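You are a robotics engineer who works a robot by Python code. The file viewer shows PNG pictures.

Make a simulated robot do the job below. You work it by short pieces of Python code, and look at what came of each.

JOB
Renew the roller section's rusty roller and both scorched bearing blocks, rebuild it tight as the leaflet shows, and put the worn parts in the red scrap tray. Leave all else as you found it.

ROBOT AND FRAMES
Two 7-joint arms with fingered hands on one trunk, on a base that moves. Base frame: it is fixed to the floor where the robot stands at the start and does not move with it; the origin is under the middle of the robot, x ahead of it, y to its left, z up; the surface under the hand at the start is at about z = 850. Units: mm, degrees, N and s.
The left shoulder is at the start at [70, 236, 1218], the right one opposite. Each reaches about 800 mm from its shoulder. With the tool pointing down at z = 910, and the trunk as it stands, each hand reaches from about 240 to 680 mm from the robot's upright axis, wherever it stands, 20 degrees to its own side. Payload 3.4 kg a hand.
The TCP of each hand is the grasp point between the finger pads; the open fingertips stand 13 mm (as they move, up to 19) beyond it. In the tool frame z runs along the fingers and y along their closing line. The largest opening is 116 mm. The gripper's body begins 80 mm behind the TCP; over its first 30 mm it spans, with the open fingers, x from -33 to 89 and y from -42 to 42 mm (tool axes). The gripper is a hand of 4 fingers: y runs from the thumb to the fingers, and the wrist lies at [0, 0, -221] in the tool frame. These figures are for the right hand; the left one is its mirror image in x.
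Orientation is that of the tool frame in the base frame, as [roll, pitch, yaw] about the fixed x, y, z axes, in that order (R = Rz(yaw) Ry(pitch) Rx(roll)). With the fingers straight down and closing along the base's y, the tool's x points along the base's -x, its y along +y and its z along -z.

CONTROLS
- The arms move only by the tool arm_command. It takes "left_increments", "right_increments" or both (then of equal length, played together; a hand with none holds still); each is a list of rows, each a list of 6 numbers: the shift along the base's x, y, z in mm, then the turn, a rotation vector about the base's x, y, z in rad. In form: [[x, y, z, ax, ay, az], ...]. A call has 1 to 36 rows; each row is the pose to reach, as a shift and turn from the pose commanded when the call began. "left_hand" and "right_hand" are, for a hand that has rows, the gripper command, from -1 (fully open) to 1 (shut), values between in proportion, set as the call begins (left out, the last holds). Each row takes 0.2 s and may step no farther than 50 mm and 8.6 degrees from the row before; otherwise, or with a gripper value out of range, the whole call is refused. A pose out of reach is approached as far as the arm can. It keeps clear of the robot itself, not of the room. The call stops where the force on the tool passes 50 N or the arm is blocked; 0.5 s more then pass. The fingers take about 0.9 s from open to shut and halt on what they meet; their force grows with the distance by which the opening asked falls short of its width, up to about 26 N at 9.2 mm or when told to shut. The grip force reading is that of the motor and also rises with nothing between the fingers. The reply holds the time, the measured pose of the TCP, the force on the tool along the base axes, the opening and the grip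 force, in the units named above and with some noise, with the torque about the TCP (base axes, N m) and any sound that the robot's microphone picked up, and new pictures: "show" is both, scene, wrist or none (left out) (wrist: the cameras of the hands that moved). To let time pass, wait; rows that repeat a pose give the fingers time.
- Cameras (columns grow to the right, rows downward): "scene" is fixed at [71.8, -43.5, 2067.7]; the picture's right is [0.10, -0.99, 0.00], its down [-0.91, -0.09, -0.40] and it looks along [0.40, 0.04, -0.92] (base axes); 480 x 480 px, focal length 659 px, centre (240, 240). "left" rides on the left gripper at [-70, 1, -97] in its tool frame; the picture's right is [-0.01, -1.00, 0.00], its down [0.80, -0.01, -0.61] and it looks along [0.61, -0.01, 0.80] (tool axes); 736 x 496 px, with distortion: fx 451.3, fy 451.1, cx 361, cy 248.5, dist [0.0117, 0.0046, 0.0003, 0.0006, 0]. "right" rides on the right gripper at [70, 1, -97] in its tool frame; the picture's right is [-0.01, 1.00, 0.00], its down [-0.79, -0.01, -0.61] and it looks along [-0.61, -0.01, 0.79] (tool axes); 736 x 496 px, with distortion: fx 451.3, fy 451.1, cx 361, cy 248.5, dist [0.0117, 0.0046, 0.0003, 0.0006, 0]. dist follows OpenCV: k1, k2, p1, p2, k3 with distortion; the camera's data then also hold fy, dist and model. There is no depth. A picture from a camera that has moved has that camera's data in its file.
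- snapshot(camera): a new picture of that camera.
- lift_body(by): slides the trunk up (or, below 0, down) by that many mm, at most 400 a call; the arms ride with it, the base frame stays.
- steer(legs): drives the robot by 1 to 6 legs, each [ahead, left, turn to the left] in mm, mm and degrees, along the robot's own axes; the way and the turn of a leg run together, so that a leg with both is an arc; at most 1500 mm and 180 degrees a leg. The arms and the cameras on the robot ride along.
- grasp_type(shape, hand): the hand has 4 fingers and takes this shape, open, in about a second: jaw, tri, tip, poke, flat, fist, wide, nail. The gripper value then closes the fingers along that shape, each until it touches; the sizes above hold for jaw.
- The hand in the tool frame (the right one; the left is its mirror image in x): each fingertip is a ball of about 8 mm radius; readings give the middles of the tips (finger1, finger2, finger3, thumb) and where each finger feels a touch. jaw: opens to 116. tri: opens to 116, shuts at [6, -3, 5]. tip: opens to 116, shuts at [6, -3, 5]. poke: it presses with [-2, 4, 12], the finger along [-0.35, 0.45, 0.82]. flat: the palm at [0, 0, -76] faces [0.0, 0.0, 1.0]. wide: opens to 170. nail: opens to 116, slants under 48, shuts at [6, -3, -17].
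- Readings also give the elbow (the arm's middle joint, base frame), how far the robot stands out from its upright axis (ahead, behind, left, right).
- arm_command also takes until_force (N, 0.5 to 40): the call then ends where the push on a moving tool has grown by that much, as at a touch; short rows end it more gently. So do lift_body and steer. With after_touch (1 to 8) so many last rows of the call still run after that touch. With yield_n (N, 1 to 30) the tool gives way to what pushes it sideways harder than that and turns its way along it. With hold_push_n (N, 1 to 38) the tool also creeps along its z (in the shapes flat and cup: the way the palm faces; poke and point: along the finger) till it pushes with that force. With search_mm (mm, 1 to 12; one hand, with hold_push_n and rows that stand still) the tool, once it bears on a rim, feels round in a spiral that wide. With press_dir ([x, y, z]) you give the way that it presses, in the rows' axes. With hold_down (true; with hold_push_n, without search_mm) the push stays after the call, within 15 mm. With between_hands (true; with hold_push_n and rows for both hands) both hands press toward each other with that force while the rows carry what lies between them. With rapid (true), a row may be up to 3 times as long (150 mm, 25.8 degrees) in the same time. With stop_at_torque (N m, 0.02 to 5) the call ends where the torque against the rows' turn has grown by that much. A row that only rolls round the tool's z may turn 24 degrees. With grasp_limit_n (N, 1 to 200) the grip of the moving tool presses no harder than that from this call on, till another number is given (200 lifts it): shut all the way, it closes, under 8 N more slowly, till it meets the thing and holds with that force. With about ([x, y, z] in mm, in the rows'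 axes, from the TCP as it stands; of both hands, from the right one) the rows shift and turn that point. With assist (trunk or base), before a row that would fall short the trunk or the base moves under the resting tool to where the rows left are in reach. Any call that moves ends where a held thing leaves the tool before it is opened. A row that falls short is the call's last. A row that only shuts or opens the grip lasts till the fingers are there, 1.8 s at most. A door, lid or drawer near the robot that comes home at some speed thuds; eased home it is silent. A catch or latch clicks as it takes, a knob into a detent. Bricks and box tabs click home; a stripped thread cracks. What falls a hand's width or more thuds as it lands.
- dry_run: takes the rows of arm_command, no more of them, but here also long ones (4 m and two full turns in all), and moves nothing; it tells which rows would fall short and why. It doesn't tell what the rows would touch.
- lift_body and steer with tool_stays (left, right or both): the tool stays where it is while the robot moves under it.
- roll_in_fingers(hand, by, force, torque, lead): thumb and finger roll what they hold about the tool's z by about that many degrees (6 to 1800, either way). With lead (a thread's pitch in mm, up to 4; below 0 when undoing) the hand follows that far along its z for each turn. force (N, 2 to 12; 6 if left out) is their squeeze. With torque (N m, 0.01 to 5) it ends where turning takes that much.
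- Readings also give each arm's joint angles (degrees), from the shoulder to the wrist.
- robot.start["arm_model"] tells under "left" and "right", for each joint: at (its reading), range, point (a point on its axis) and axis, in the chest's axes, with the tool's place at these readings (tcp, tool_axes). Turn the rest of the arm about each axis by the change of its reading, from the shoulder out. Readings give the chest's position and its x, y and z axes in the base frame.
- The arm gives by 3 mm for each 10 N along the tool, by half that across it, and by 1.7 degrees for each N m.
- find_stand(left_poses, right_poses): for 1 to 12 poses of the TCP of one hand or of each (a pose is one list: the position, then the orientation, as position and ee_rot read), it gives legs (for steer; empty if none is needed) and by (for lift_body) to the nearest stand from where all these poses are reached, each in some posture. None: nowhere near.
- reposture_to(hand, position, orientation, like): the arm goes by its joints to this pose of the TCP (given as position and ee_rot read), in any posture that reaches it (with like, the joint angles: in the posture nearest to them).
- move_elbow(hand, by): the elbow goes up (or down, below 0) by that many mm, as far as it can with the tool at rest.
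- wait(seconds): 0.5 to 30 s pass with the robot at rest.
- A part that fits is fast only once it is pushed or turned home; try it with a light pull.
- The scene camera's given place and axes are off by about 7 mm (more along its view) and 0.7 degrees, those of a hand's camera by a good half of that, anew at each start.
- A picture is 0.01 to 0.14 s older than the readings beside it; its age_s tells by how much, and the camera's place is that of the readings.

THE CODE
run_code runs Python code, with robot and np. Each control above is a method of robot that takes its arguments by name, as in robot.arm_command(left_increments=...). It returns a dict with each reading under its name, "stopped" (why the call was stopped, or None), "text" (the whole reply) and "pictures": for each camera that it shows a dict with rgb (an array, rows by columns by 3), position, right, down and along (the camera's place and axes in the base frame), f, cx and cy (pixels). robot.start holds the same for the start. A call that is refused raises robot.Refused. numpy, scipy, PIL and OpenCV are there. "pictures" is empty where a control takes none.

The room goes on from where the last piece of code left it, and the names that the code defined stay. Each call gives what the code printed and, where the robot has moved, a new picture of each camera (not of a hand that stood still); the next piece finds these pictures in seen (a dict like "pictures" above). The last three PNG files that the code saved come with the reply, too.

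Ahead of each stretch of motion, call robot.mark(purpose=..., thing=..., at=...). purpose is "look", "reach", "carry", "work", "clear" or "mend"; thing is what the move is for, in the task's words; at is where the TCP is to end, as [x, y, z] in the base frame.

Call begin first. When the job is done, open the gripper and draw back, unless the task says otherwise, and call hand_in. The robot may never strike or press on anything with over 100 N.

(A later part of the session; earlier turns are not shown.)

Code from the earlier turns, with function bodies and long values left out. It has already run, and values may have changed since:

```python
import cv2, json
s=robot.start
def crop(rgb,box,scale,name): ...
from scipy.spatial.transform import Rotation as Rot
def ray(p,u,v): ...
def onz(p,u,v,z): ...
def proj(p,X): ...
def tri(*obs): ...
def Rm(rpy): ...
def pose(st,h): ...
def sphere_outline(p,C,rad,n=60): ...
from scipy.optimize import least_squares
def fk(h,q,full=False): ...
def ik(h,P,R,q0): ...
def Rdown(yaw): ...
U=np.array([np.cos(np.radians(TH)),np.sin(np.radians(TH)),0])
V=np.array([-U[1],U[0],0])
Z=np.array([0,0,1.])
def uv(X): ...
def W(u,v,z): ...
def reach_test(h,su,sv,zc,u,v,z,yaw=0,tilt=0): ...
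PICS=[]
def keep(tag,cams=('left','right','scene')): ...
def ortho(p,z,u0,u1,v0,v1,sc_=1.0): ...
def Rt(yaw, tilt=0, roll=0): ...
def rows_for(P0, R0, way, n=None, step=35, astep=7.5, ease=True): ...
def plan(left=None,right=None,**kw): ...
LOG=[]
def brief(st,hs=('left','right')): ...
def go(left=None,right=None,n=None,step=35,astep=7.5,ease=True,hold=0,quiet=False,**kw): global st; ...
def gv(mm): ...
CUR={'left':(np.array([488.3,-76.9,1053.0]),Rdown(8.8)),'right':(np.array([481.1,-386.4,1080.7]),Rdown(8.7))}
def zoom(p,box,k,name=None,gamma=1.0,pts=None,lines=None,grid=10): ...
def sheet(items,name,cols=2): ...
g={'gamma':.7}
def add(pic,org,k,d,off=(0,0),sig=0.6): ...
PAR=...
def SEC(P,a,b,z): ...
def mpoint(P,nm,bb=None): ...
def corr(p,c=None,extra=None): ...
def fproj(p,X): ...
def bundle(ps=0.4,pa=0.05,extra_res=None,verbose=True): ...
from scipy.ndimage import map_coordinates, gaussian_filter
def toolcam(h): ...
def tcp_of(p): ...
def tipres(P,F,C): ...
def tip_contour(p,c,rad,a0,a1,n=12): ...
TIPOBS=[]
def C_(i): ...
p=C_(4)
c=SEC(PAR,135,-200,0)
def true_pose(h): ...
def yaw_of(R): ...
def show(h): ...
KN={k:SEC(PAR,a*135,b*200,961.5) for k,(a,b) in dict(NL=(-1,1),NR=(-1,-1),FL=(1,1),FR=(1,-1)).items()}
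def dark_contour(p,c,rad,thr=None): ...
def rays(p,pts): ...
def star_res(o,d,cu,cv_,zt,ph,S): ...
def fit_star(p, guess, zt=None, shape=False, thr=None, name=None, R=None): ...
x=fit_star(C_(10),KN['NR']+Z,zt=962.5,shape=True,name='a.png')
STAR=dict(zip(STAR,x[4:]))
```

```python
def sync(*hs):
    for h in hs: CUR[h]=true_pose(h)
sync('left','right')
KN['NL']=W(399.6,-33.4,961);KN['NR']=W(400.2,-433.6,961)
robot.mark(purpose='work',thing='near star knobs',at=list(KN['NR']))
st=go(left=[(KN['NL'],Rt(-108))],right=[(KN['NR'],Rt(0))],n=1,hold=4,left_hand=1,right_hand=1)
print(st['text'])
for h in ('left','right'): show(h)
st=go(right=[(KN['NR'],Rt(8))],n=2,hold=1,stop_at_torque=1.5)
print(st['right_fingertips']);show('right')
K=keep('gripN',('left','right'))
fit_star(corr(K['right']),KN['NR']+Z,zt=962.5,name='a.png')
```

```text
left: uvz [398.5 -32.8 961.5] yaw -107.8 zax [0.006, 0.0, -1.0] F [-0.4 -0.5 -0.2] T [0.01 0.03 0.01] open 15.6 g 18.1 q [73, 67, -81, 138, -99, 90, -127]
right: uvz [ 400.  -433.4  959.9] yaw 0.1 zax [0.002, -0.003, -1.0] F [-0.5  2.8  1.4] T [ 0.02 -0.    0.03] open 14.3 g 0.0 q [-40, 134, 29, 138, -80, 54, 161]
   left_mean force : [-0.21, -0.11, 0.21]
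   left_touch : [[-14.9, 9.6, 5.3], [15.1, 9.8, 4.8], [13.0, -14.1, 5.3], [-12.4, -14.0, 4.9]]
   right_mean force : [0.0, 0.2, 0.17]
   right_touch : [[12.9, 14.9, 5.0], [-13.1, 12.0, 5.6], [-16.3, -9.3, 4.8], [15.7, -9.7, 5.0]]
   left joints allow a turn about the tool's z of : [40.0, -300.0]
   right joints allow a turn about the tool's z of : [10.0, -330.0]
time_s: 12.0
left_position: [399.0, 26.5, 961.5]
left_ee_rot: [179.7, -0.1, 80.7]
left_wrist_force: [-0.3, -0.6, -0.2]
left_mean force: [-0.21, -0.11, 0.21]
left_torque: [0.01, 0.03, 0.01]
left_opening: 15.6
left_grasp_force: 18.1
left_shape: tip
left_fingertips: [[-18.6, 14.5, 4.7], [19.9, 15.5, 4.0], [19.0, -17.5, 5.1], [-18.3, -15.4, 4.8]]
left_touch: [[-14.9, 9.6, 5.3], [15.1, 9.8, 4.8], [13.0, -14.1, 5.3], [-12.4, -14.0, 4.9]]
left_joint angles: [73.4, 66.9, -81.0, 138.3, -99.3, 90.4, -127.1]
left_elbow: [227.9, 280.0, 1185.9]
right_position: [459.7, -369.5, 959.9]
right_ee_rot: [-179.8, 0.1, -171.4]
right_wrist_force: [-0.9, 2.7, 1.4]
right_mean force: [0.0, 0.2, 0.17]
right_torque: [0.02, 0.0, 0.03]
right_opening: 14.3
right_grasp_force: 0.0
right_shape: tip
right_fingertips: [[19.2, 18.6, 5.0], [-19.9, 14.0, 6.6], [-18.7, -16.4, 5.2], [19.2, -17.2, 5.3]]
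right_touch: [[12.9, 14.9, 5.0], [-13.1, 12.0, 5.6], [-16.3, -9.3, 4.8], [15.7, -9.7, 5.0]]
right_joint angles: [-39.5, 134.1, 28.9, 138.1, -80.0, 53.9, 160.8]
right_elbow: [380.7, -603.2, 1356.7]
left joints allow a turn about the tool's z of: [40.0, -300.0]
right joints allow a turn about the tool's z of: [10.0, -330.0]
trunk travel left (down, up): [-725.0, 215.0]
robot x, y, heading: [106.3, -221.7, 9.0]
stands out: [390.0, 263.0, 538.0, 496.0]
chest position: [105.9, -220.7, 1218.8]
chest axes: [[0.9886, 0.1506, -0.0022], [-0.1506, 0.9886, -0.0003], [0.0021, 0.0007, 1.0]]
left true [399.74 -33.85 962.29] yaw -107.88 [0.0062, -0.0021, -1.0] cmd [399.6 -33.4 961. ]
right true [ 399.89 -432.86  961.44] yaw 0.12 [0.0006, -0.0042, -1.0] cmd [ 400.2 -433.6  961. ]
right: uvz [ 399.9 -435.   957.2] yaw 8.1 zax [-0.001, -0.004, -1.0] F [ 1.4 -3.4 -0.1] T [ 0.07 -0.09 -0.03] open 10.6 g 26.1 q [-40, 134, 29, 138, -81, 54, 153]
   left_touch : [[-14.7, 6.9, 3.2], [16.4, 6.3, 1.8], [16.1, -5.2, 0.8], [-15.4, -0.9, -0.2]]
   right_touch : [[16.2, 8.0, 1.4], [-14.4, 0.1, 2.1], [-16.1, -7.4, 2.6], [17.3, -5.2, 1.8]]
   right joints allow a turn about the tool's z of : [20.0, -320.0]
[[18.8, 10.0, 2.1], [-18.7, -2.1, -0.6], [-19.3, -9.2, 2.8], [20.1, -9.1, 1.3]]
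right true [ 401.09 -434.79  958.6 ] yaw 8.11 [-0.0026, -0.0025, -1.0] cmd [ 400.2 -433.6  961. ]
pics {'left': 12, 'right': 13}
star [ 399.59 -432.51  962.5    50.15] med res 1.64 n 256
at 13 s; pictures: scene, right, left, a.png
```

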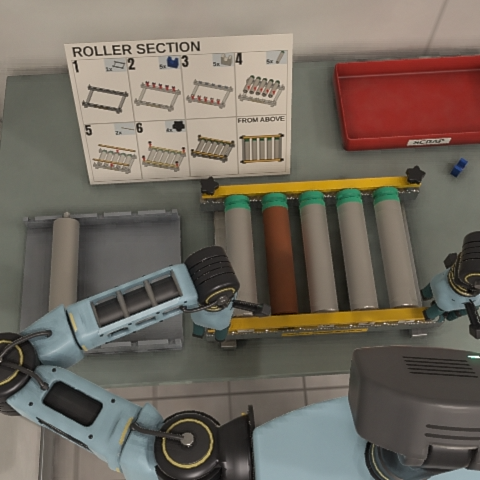

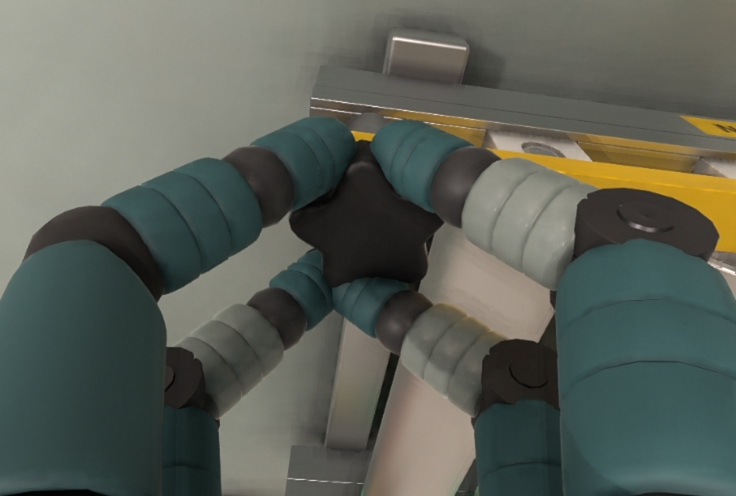

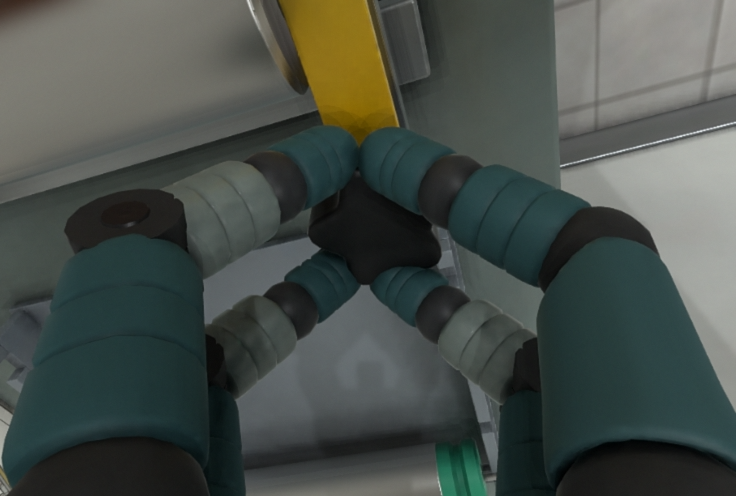

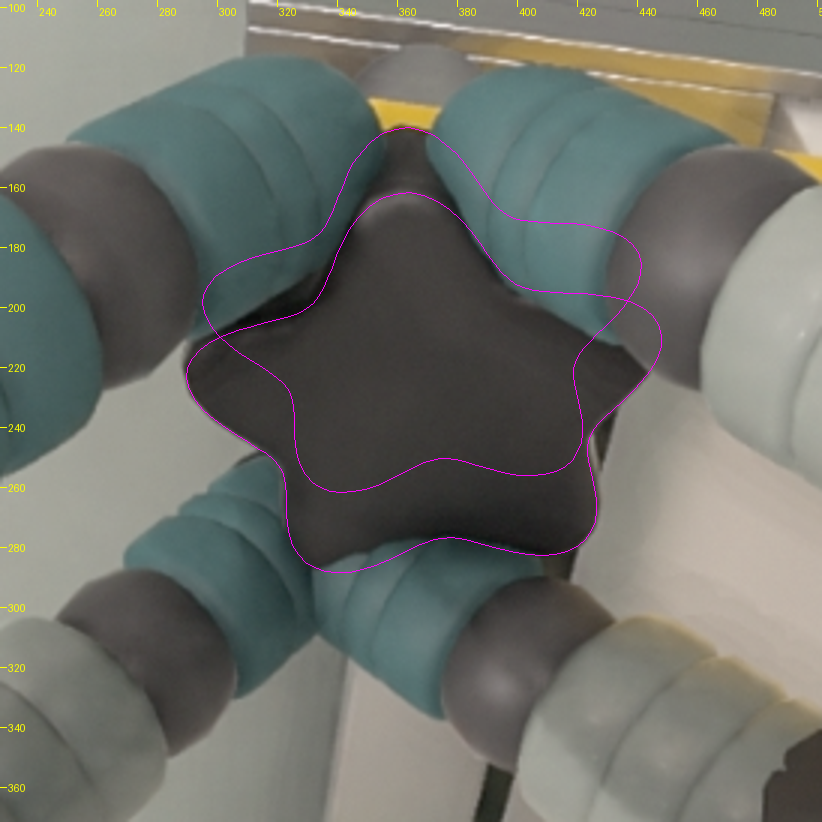

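```python
for y_ in (16,26):
    st=go(right=[(KN['NR'],Rt(y_))],n=2,hold=1,stop_at_torque=1.5)
    print(st['right_fingertips']);show('right')
K=keep('turnN',('right',))
fit_star(corr(K['right']),KN['NR']+Z,zt=962.5,name='a.png')
fit_star(C_(12),KN['NL']+Z,zt=962.5,name='b.png')
print(st['left_fingertips'])
```

```text
right: uvz [ 400.1 -434.7  957.2] yaw 16.2 zax [-0.002, -0.006, -1.0] F [ 2.9 -1.7  0.1] T [ 0.13 -0.03 -0.06] open 10.5 g 25.8 q [-40, 133, 29, 138, -81, 54, 145]
   left_touch : [[-15.2, 6.4, 2.9], [16.1, 6.3, 1.8], [16.5, -4.2, 1.4], [-15.7, -0.8, -0.2]]
   right_touch : [[16.5, 7.9, 0.8], [-15.3, -0.5, 3.3], [-16.0, -7.3, 3.5], [16.8, -5.5, 2.1]]
   right joints allow a turn about the tool's z of : [30.0, -310.0]
[[18.8, 10.0, 2.1], [-18.7, -2.1, -0.6], [-19.3, -9.2, 2.8], [19.4, -9.5, 2.3]]
right true [ 402.31 -435.76  959.22] yaw 16.39 [-0.0018, -0.0036, -1.0] cmd [ 400.2 -433.6  961. ]
right: uvz [ 400.9 -434.   956.7] yaw 26.0 zax [0.002, -0.003, -1.0] F [ 3.6 -1.7 -0.1] T [ 0.08  0.04 -0.04] open 10.6 g 25.7 q [-40, 133, 29, 138, -81, 55, 135]
   left_touch : [[-15.1, 6.6, 2.3], [16.2, 6.2, 1.9], [15.2, -4.4, 2.1], [-16.9, -1.2, 0.0]]
   right_touch : [[15.6, 7.4, 1.8], [-15.7, 0.5, 2.4], [-15.9, -7.6, 3.1], [17.1, -4.9, 2.3]]
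   right joints allow a turn about the tool's z of : [40.0, -300.0]
[[18.8, 10.0, 2.1], [-18.6, -2.6, -0.2], [-19.3, -9.2, 2.8], [19.4, -9.5, 2.3]]
right true [ 401.5  -434.35  959.02] yaw 26.17 [-0.0007, -0.0013, -1.0] cmd [ 400.2 -433.6  961. ]
pics {'right': 14}
star [ 399.11 -432.97  963.43   68.15] med res 1.96 n 321
star [399.3  -31.1  960.65  59.99] med res 0.88 n 218
[[-19.8, 10.7, 3.0], [18.9, 9.8, 1.7], [18.9, -8.0, 1.9], [-19.6, -3.9, 0.3]]
at 15 s; pictures: scene, right, a.png, b.png
```

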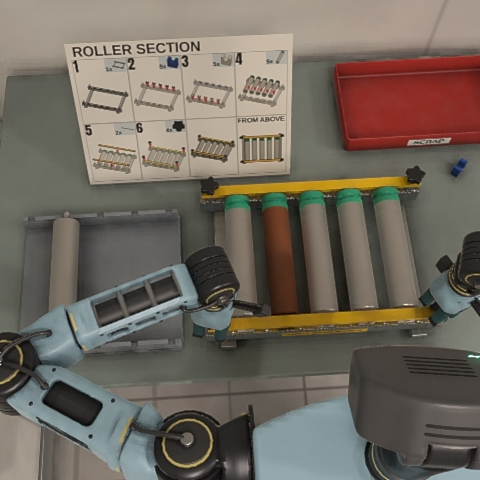

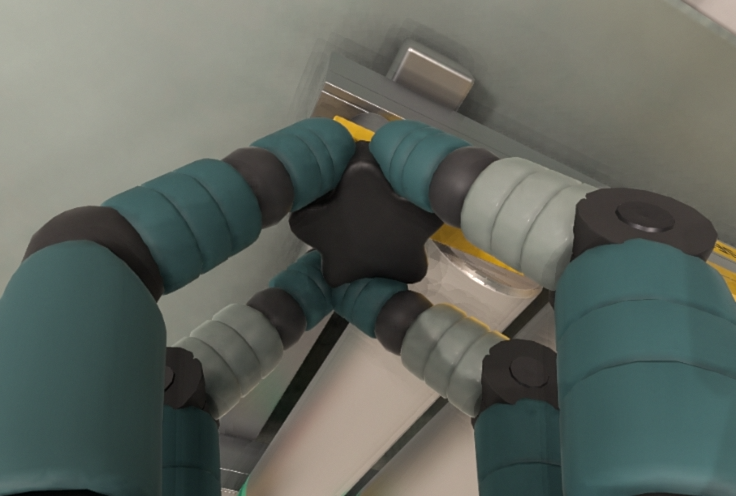

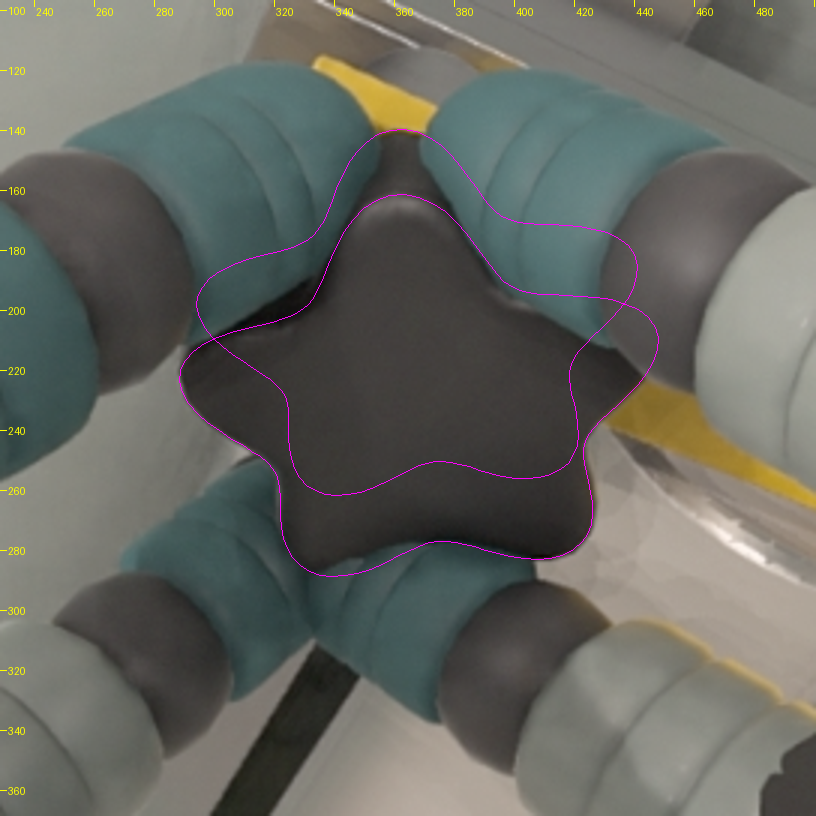

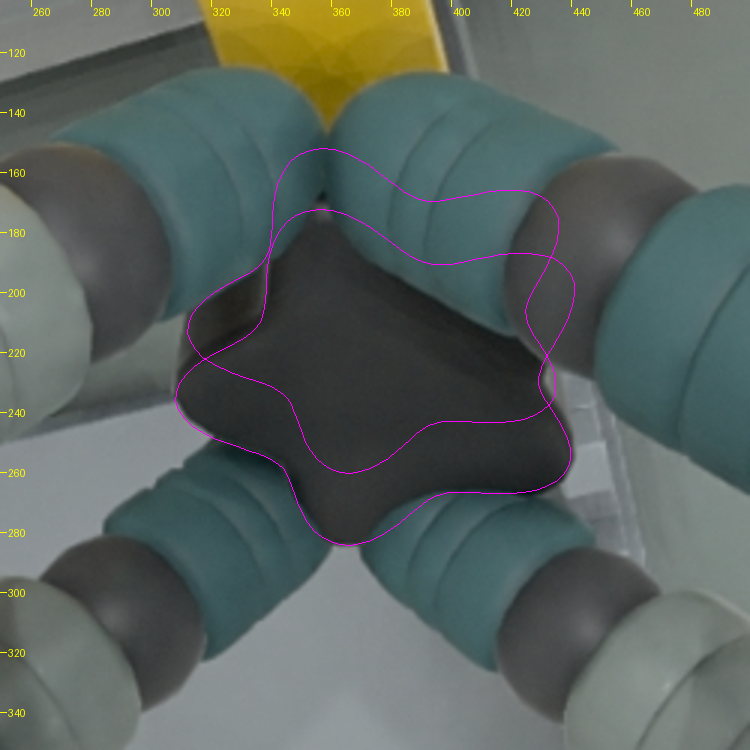

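```python
def spin(left=None,right=None,dz=0,astep=22,hold=0,quiet=False,**kw):
    # turn about the vertical by so many degrees (counter-clockwise from above is +)
    global st
    d={h:a for h,a in (('left',left),('right',right)) if a is not None}
    n=max(1,int(np.ceil(max(abs(a) for a in d.values())/astep*1.0)))
    pl={}
    for h,a in d.items():
        dzz=dz[h] if isinstance(dz,dict) else dz
        ax=-CUR[h][1][:,2]
        rows=[[0,0,float(dzz*i/n)]+[float(x) for x in ax*np.radians(a*i/n)] for i in range(1,n+1)]
        pl[h+'_increments']=rows+[rows[-1]]*hold
    st=robot.arm_command(**pl,**kw);LOG.append(st)
    for h,a in d.items():
        dzz=dz[h] if isinstance(dz,dict) else dz
        CUR[h]=(CUR[h][0]+Z*dzz,Rot.from_rotvec(-CUR[h][1][:,2]*np.radians(a)).as_matrix()@CUR[h][1]) if not st.get('stopped') else pose(st,h)
    if not quiet: brief(st,list(d))
    return st
try:
    st=spin(left=288,right=288,dz=1.2,hold=2,stop_at_torque=1.2)
except robot.Refused as e: print(e)
for h in ('left','right'): show(h);print(st[h+'_fingertips'])
K=keep('stroke1',('left','right'))
```

```text
left: uvz [398.4 -36.3 961.1] yaw -179.9 zax [0.002, 0.0, -1.0] F [ 1.5 -2.9  0.5] T [ 0.01 -0.13 -0.04] open 11.3 g 25.7 q [66, 66, -74, 138, -100, 93, 160]
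right: uvz [ 398.4 -435.6  957.9] yaw -45.9 zax [-0.009, -0.001, -1.0] F [-2.1 -6.9 -0.5] T [ 0.18  0.03 -0.02] open 9.7 g 26.2 q [-49, 125, 39, 138, -85, 64, -152]
   left_mean force : [1.37, -2.5, 0.04]
   left_touch : [[-15.8, 7.4, 2.0], [15.8, 5.0, 2.1], [16.3, -6.2, 2.6], [-15.7, -2.5, 0.3]]
   right_mean force : [-1.2, -5.98, 0.19]
   right_touch : [[16.8, 7.2, 0.9], [-14.2, -0.7, 3.6], [-16.2, -7.3, 2.7], [16.0, -4.8, 3.0]]
   left joints allow a turn about the tool's z of : [330.0, -10.0]
   right joints allow a turn about the tool's z of : [330.0, -20.0]
left true [398.78 -36.6  961.45] yaw 179.99 [0.0021, -0.0012, -1.0] cmd [399.6 -33.4 962.2]
[[-19.0, 10.2, 1.9], [18.7, 9.3, 2.3], [18.2, -9.0, 3.2], [-19.6, -3.9, 0.3]]
right true [ 397.75 -436.75  957.69] yaw -45.90 [-0.0072, -0.0026, -1.0] cmd [ 400.2 -433.6  962.2]
[[19.1, 9.6, 1.7], [-18.6, -2.6, -0.2], [-19.3, -9.2, 2.8], [19.4, -9.5, 2.3]]
pics {'left': 15, 'right': 16}
at 19 s; pictures: scene, right, left
```

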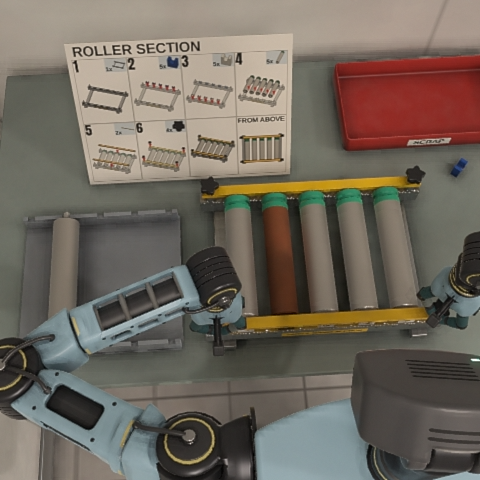

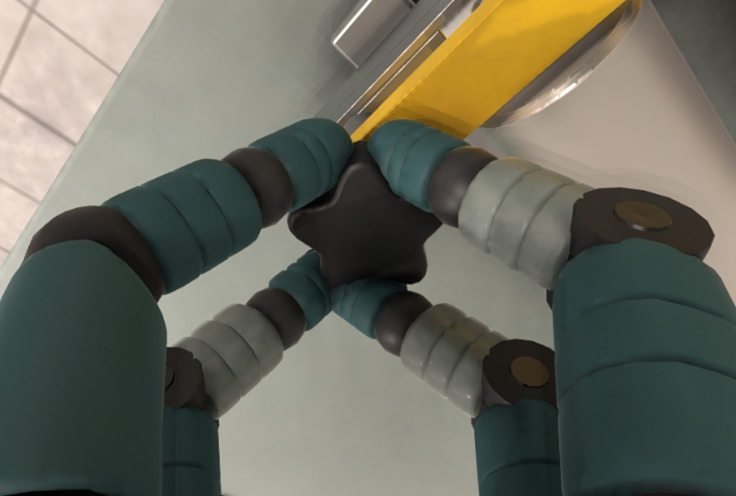

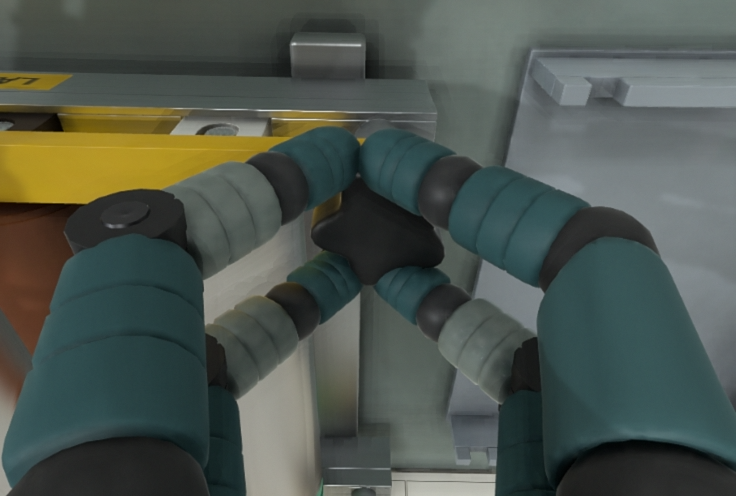

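```python
def box_lines(a0,a1,b0,b1,z0,z1,P=None):
    P=PAR if P is None else P
    c=lambda a,b,z:SEC(P,a,b,z);L=[]
    for a in (a0,a1):
        for z in (z0,z1): L.append((c(a,b0,z),c(a,b1,z)))
    for b in (b0,b1):
        for z in (z0,z1): L.append((c(a0,b,z),c(a1,b,z)))
        for a in (a0,a1): L.append((c(a,b,z0),c(a,b,z1)))
    return L
def plines(p,L):
    out=[]
    for A_,B_ in L:
        X=A_+np.linspace(0,1,40)[:,None]*(B_-A_);ok=((X-p['position'])@p['along'])>30
        if ok.sum()>1:
            q=fproj(p,X[ok]);q=q[(np.abs(q[:,0]-368)<600)&(np.abs(q[:,1]-248)<450)]
            if len(q)>1: out.append(q)
    return out
def sec_lines(bars=True,rails=True):
    P=PAR;L=[]
    for sa in (-1,1):
        if bars: L+=box_lines(sa*P['A']-P['w'],sa*P['A']+P['w'],-P['L'],P['L'],P['zb'],P['zt'])
        if rails: L+=box_lines(sa*P['A']-P['wr'],sa*P['A']+P['wr'],-P['Lr'],P['Lr'],P['zrb'],P['zr'])
    return L
for i,nm in ((15,'a.png'),(16,'b.png'),(14,'c.png')):
    p=C_(i);zoom(p,(220,0,580,300),3,nm,gamma=.7,lines=plines(p,sec_lines()),grid=20)
fit_star(C_(16),KN['NR']+Z);fit_star(C_(15),KN['NL']+Z);
```

```text
star [ 402.84 -440.2   954.38   64.51] med res 1.26 n 253
star [403.41 -33.11 957.94  59.81] med res 1.10 n 164
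at 19 s; pictures: a.png, b.png, c.png
```

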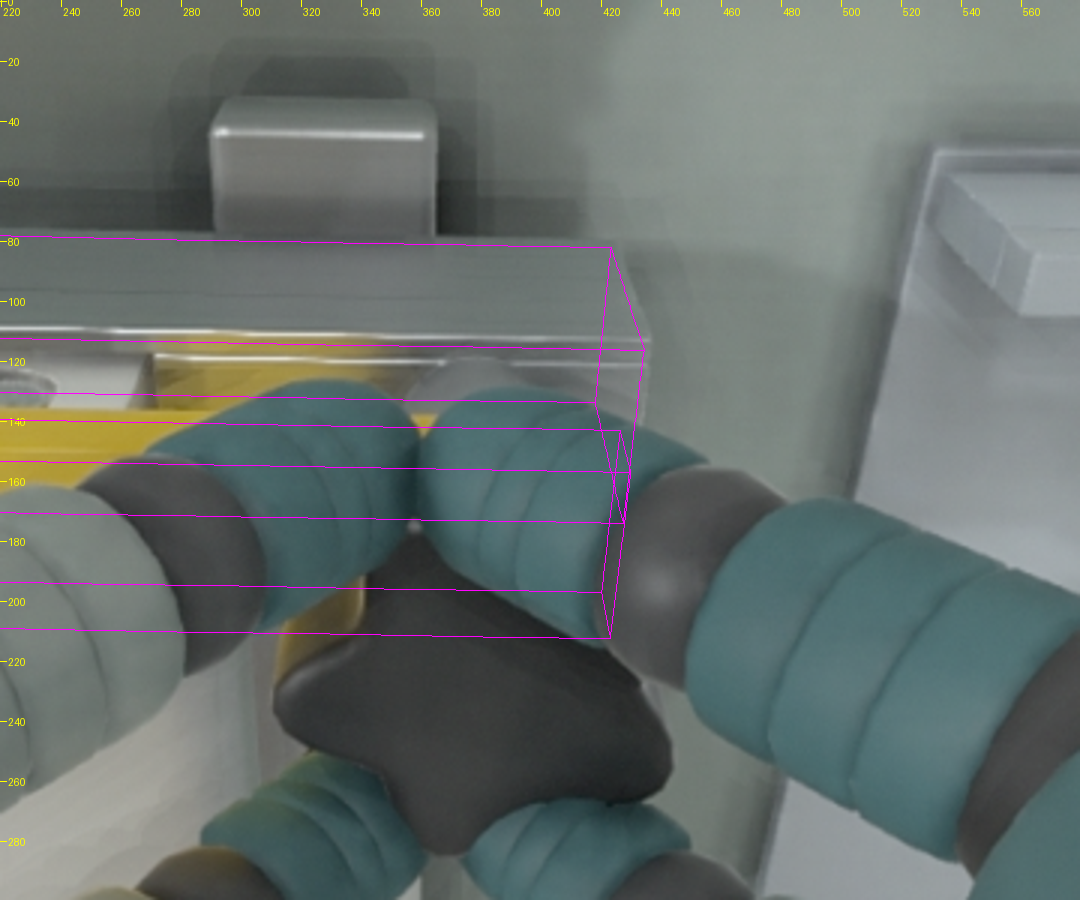

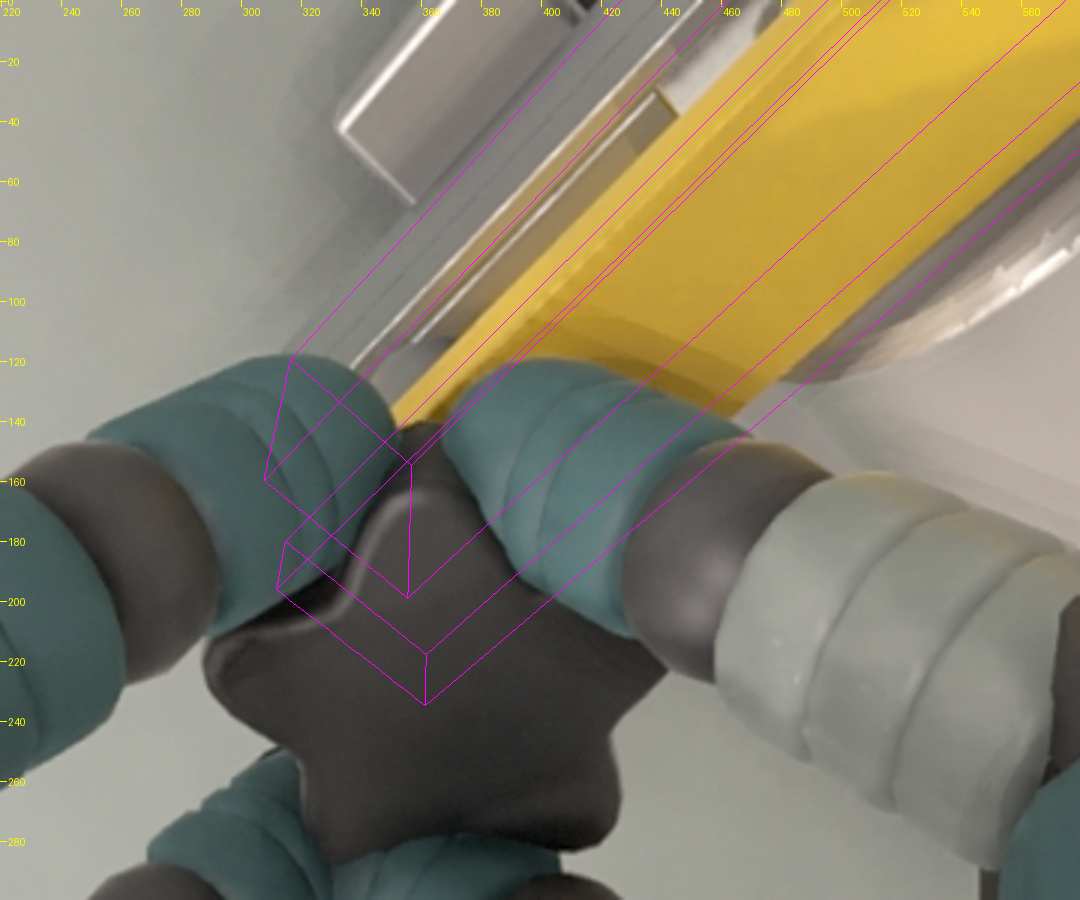

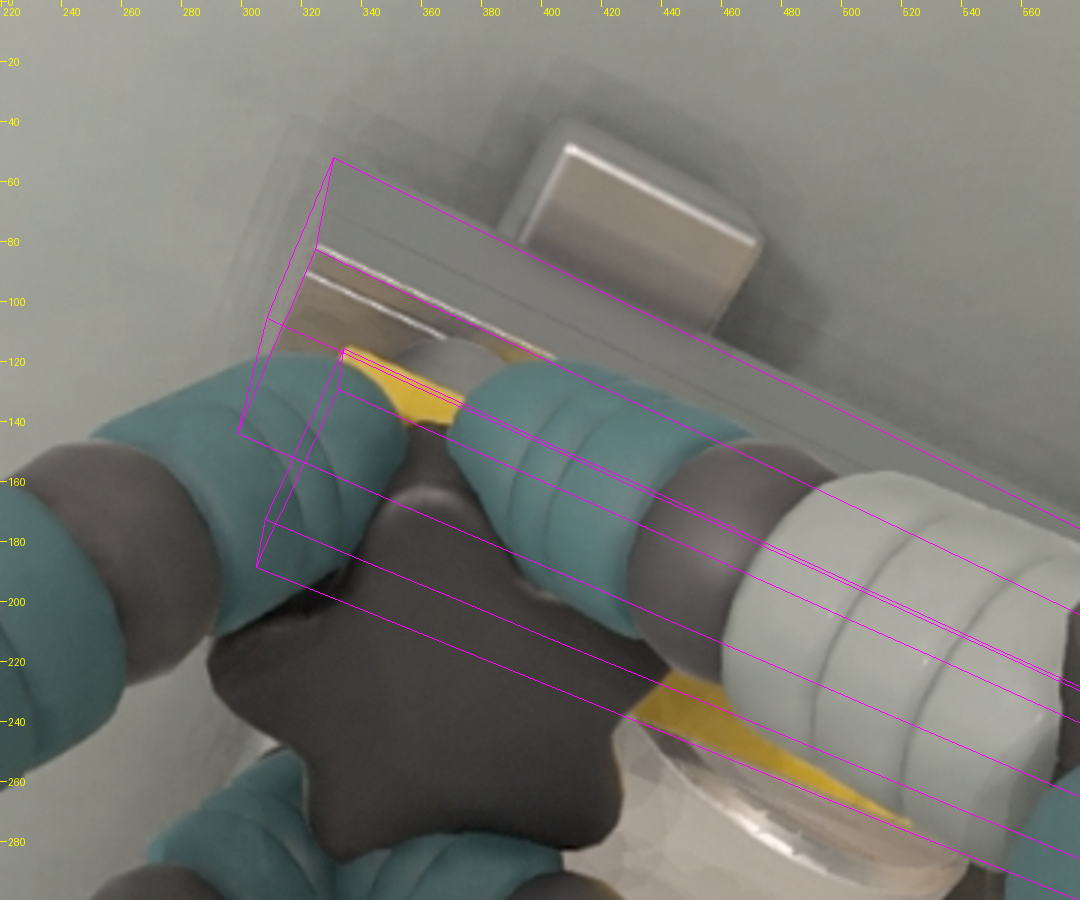

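```python
def shift_of(a,b,box):
    A_=cv2.cvtColor(a['rgb'],cv2.COLOR_RGB2GRAY).astype(np.float32)[box[1]:box[3],box[0]:box[2]]
    B_=cv2.cvtColor(b['rgb'],cv2.COLOR_RGB2GRAY).astype(np.float32)[box[1]:box[3],box[0]:box[2]]
    w_=np.eye(2,3,dtype=np.float32)
    try:
        cc,w_=cv2.findTransformECC(A_,B_,w_,cv2.MOTION_TRANSLATION,(3,100,1e-6),None,3)
    except cv2.error: return None
    return w_[:,2].round(2).tolist(),round(cc,3)
now=robot.snapshot(camera='scene')['pictures']['scene']
for nm,box in dict(FR=(385,160,430,205),FL=(195,172,250,210),label=(275,305,385,345),leaf=(100,60,280,170),tray=(330,120,470,155)).items():
    print(nm,shift_of(PICS[8],now,box))
for i in range(3):
    w_=robot.wait(seconds=0.5) if False else None
    print(uv(true_pose('right')[0]),uv(true_pose('left')[0]))
print(st['chest position'],st['chest axes'],st['trunk travel left (down, up)'])
for L in LOG:
    Rc=np.array(L['chest axes']).T
    P,R=fk('right',L['right_joint angles']);print(uv(np.array(L['right_position'])),uv(np.array(L['chest position'])+Rc@P),uv(W(0,0,0)+np.array([106.3,-221.7,1218])+Rot.from_euler('z',8.66,degrees=True).as_matrix()@P),L['trunk travel left (down, up)'])
```

```text
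FR ([-0.029999999329447746, 0.05999999865889549], 0.993)
FL ([-0.03999999910593033, 0.019999999552965164], 0.998)
label ([-0.1599999964237213, 0.05000000074505806], 0.972)
leaf ([0.0, 0.019999999552965164], 0.995)
tray ([-0.029999999329447746, -0.019999999552965164], 0.997)
[ 397.75 -436.75  957.69] [398.78 -36.6  961.45]
[ 397.75 -436.75  957.69] [398.78 -36.6  961.45]
[ 397.75 -436.75  957.69] [398.78 -36.6  961.45]
[107.0, -223.0, 1217.2] [[0.9886, 0.1506, -0.0026], [-0.1506, 0.9886, 0.0021], [0.0029, -0.0017, 1.0]] [-725.0, 215.0]
[ 400.6  -431.65 1012.4 ] [ 397.92 -430.75 1012.03] [ 398.97 -431.64 1012.27] [-725.0, 215.0]
[ 397.67 -433.64  959.8 ] [ 394.83 -433.49  961.21] [ 395.65 -434.32  961.07] [-725.0, 215.0]
[ 400.04 -433.39  959.9 ] [ 396.41 -432.88  960.45] [ 397.21 -433.84  960.31] [-725.0, 215.0]
[ 399.9  -434.99  957.2 ] [ 397.32 -435.37  957.4 ] [ 396.18 -435.8   958.8 ] [-725.0, 215.0]
[ 400.14 -434.72  957.2 ] [ 398.33 -435.13  957.62] [ 396.83 -435.65  959.15] [-725.0, 215.0]
[ 400.85 -434.02  956.7 ] [ 398.47 -434.57  957.68] [ 397.16 -435.16  959.06] [-725.0, 215.0]
[ 398.39 -435.57  957.9 ] [ 396.05 -435.86  958.43] [ 396.22 -435.02  960.49] [-725.0, 215.0]
at 19 s; pictures: none, as the robot has not moved
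```

```python
def nudge(left=None,right=None,n=1,hold=0,quiet=False,**kw):
    # shifts in table axes (u,v,z), relative to the commanded pose
    global st
    d={h:W(*a) for h,a in (('left',left),('right',right)) if a is not None}
    pl={h+'_increments':[[float(x) for x in a*i/n]+[0,0,0] for i in list(range(1,n+1))+[n]*hold] for h,a in d.items()}
    st=robot.arm_command(**pl,**kw);LOG.append(st)
    for h,a in d.items(): CUR[h]=(CUR[h][0]+a,CUR[h][1]) if not st.get('stopped') else pose(st,h)
    if not quiet: brief(st,list(d))
    return st
_brief=brief
def brief(st,hs=('left','right')):
    if st.get('stopped'): print('STOPPED:',st['stopped'])
    for h in hs:
        P,R=pose(st,h)
        mf=st.get(h+'_mean force')
        print(f"{h}: uvz {uv(P).round(1)} yaw {yaw_of(R):.1f} zax {uv(R[:,2]).round(3).tolist()} F {uv(np.array(st[h+'_wrist_force'])).round(1)} meanF {None if mf is None else uv(np.array(mf)).round(1)} T {uv(np.array(st[h+'_torque'])).round(2)} open {st[h+'_opening']} g {st[h+'_grasp_force']} q {np.round(st[h+'_joint angles']).astype(int).tolist()}")
        print('    tips',st[h+'_fingertips'],'touch',st.get(h+'_touch'))
    for k in st:
        if k not in s and k!='pictures' and not any(x in k for x in ('touch','mean force','joints allow')): print('  ',k,':',st[k])
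st=nudge(left=(0,0,2),right=(0,0,2),hold=2)
```

```text
left: uvz [398.4 -36.3 961.4] yaw -179.9 zax [-0.0, 0.0, -1.0] F [ 0.8 -5.2 -6.4] meanF [ 1.5 -5.1 -5.4] T [ 0.03 -0.19 -0.01] open 11.1 g 26.2 q [66, 66, -74, 138, -100, 93, 160]
    tips [[-19.0, 10.2, 1.9], [18.7, 9.3, 2.3], [19.0, -9.8, 3.3], [-19.6, -3.9, 0.3]] touch [[-14.1, 6.4, 1.9], [16.2, 4.9, 1.4], [15.2, -5.7, 3.1], [-15.7, -2.3, 0.3]]
right: uvz [ 398.4 -435.6  958. ] yaw -46.0 zax [-0.012, 0.0, -1.0] F [-0.5 -5.1 -4.7] meanF [-1.2 -4.5 -4.7] T [ 0.24  0.06 -0.01] open 9.5 g 25.9 q [-48, 125, 39, 138, -85, 64, -152]
    tips [[19.2, 9.0, 3.4], [-18.6, -2.6, -0.2], [-19.3, -9.2, 2.8], [19.4, -9.5, 2.3]] touch [[17.0, 7.2, 1.6], [-13.8, -1.0, 5.2], [-16.3, -7.0, 3.2], [15.9, -5.3, 1.6]]
at 20 s; pictures: scene
```

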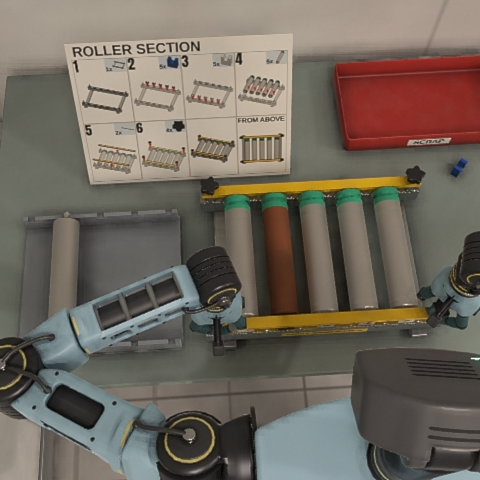

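```python
def rewind(left=None,right=None,dz=0,opening=42,astep=23.5,lead=2):
    global st
    d={h:a for h,a in (('left',left),('right',right)) if a is not None}
    n=max(1,int(np.ceil(max(abs(a) for a in d.values())/astep)))
    pl={}
    for h,a in d.items():
        dd=dz[h] if isinstance(dz,dict) else dz
        dd=W(*dd) if np.ndim(dd) else Z*dd
        ax=-CUR[h][1][:,2]
        pl[h+'_increments']=[[0.]*6]*lead+[[float(x) for x in np.r_[dd*i/n,ax*np.radians(a*i/n)]] for i in range(1,n+1)]
        pl[h+'_hand']=gv(opening)
        CUR[h]=(CUR[h][0]+dd,Rot.from_rotvec(ax*np.radians(a)).as_matrix()@CUR[h][1])
    st=robot.arm_command(**pl);LOG.append(st);brief(st,list(d));return st
st=rewind(left=-288,right=-288,dz={'left':(0,0,-4),'right':(0,0,-3)})
K=keep('rew1',('left','right'))
def rel_star(p,guess,**kw):
    x=fit_star(corr(p),guess,**kw);P,R=tcp_of(p)
    d=x[:3]-uv(P);ph=(x[3]-yaw_of(R)+36)%72-36
    print('   knob top - TCP',d.round(2),'lobe phase in hand %.1f'%ph);return d,ph,x
rel_star(K['left'],KN['NL']+Z*2,name='a.png');rel_star(K['right'],KN['NR']+Z*2,name='b.png');
```

```text
left: uvz [397.3 -34.7 960.4] yaw -107.9 zax [0.004, 0.002, -1.0] F [-0.3 -0.9  0.5] meanF None T [-0.01  0.    0.  ] open 42.2 g 0.2 q [74, 67, -82, 138, -99, 90, -127]
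    tips [[-19.5, 29.0, 5.7], [19.2, 28.9, 4.1], [18.8, -28.8, 4.4], [-18.1, -28.3, 5.0]] touch None
right: uvz [ 398.7 -433.4  960. ] yaw 25.8 zax [0.006, -0.005, -1.0] F [ 0.4  1.1 -0.6] meanF None T [-0.02  0.03 -0.01] open 42.2 g 0.1 q [-38, 135, 28, 138, -79, 53, 135]
    tips [[18.9, 28.4, 4.8], [-19.2, 29.1, 5.2], [-18.8, -29.2, 4.6], [19.3, -28.3, 5.0]] touch None
pics {'left': 17, 'right': 18}
star [399.8  -32.32 963.36  67.65] med res 0.26 n 305
   knob top - TCP [1.28 0.67 2.47] lobe phase in hand 31.7
star [ 400.04 -433.75  963.44   16.46] med res 0.25 n 319
   knob top - TCP [-0.14 -0.2   2.39] lobe phase in hand -9.4
at 27 s; pictures: scene, right, left, a.png, b.png
```

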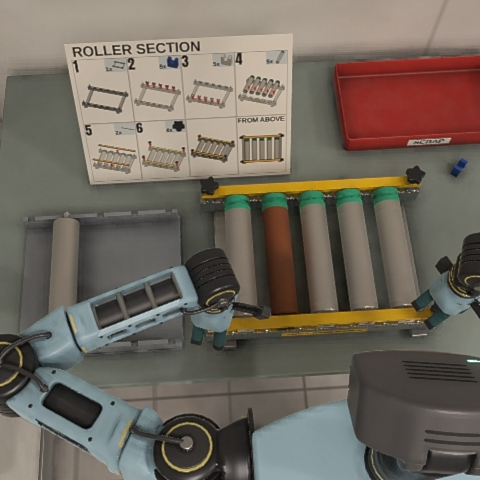

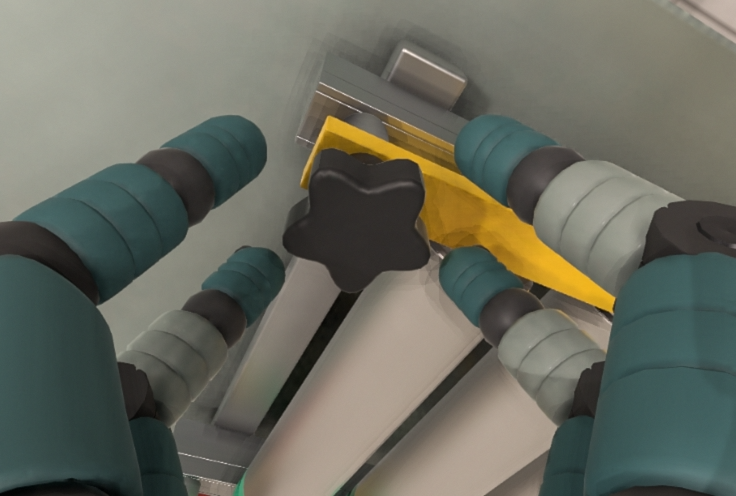

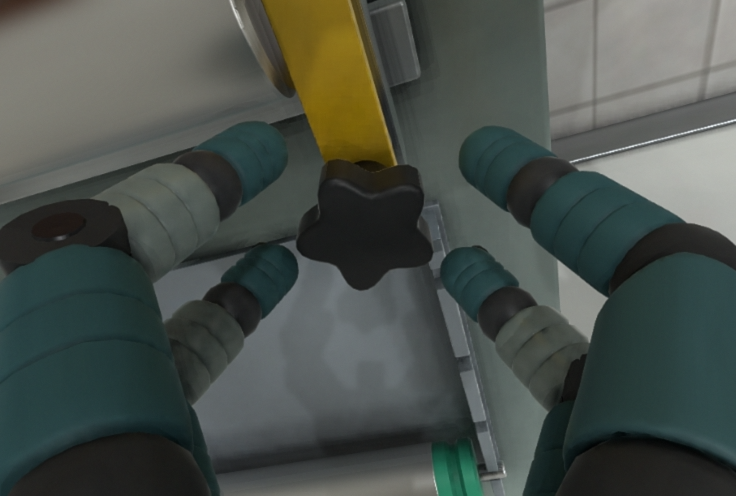

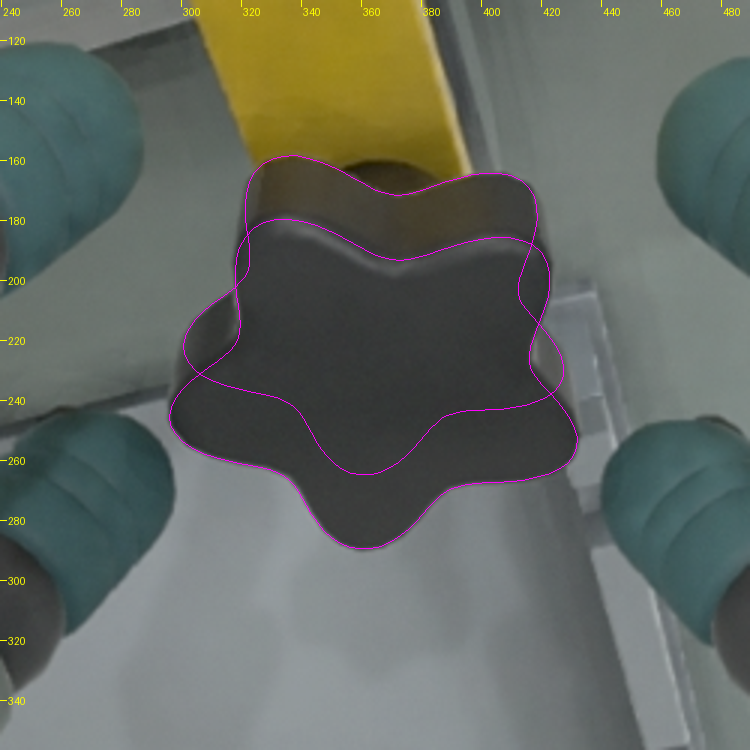

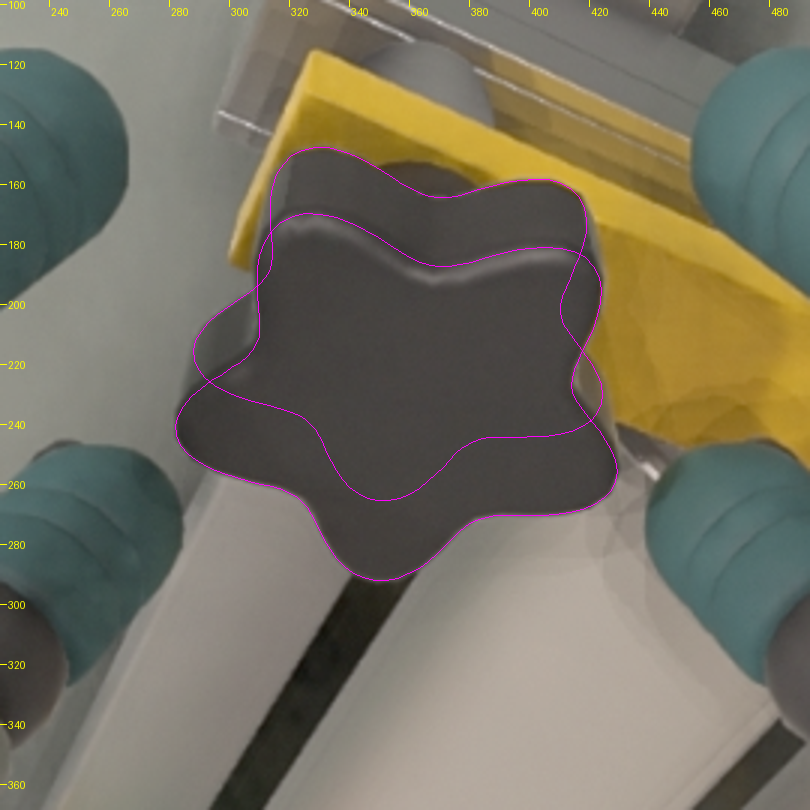

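```python
def close(left=None,right=None,force=10,hold=4,to=1,**kw):
    # left/right: (du,dv,dz,dyaw) small correction made while the fingers shut
    global st
    pl={}
    for h,a in (('left',left),('right',right)):
        if a is None: continue
        d=W(*a[:3]);rv=Z*np.radians(a[3]);n=max(1,int(np.ceil(abs(a[3])/8)))
        pl[h+'_increments']=[[float(x) for x in np.r_[d,rv]*min(1,(i+1)/n)] for i in range(hold+1)]
        pl[h+'_hand']=to
        CUR[h]=(CUR[h][0]+d,Rot.from_rotvec(rv).as_matrix()@CUR[h][1])
    st=robot.arm_command(**pl,grasp_limit_n=force,**kw);LOG.append(st);brief(st,[h for h in ('left','right') if h+'_hand' in pl]);return st
st=close(left=(1.2,0.6,0,-4.3),right=(0,0,0,-9.4),force=10,hold=5)
K=keep('grip2',('left','right'))
st=spin(left=288,right=288,dz=2.4,hold=2,stop_at_torque=1.0)
K=keep('stroke2',('left','right'))
sheet([(PICS[-4],(240,100,500,330),2,g),(PICS[-3],(240,100,500,330),2,g)],'a.png')
```

```text
left: uvz [399.9 -33.2 960.7] yaw -112.3 zax [0.002, 0.001, -1.0] F [ 0.2 -0.5  0.1] meanF [ 0.1 -0.3  0.1] T [ 0.01 -0.01 -0.04] open 18.3 g 4.8 q [74, 67, -82, 138, -99, 90, -132]
    tips [[-19.9, 20.0, 3.5], [18.8, 10.6, 4.6], [18.4, -18.6, 4.3], [-17.9, -19.5, 5.0]] touch [None, [15.2, 4.8, 5.0], None, [-15.0, -13.4, 5.2]]
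right: uvz [ 399.4 -433.3  959.1] yaw 16.8 zax [0.002, -0.005, -1.0] F [-1.8 -2.1  0.4] meanF [-0.2 -1.   0.4] T [-0.03  0.   -0.03] open 13.7 g 7.3 q [-40, 133, 30, 138, -81, 55, 144]
    tips [[18.8, 17.5, 3.9], [-18.7, 9.7, 4.9], [-19.1, -10.6, 5.8], [17.7, -14.9, 4.5]] touch [[14.7, 12.6, 3.8], [-15.7, 4.9, 5.1], [-17.2, -3.6, 5.5], [15.3, -12.1, 4.3]]
pics {'left': 19, 'right': 20}
left: uvz [397.8 -33.1 960.7] yaw 175.9 zax [-0.002, -0.005, -1.0] F [-3.2 -0.6 -2.3] meanF [-3.2 -0.2 -1.9] T [-0.   -0.02  0.01] open 15.3 g 10.0 q [67, 66, -73, 138, -100, 93, 156]
    tips [[-18.8, 15.3, 4.2], [19.7, 9.2, 3.2], [18.9, -12.1, 2.8], [-19.1, -14.9, 3.8]] touch [[-13.3, 12.0, 3.6], [14.9, 5.4, 3.2], [17.5, -6.4, 3.1], [-15.5, -11.0, 4.3]]
right: uvz [ 398.7 -433.9  960.3] yaw -55.2 zax [-0.001, -0.001, -1.0] F [-0.5 -1.  -5.9] meanF [-0.2 -0.2 -4.8] T [-0.03  0.03 -0.02] open 12.0 g 9.8 q [-48, 125, 39, 138, -85, 64, -143]
    tips [[18.8, 17.5, 3.9], [-19.4, 10.8, 4.0], [-19.1, -10.6, 5.8], [17.7, -14.4, 5.8]] touch [[14.2, 13.9, 3.3], [-16.6, 6.2, 4.4], [-17.9, -5.5, 5.0], [14.6, -11.5, 5.5]]
pics {'left': 21, 'right': 22}
at 32 s; pictures: scene, right, left, a.png
```

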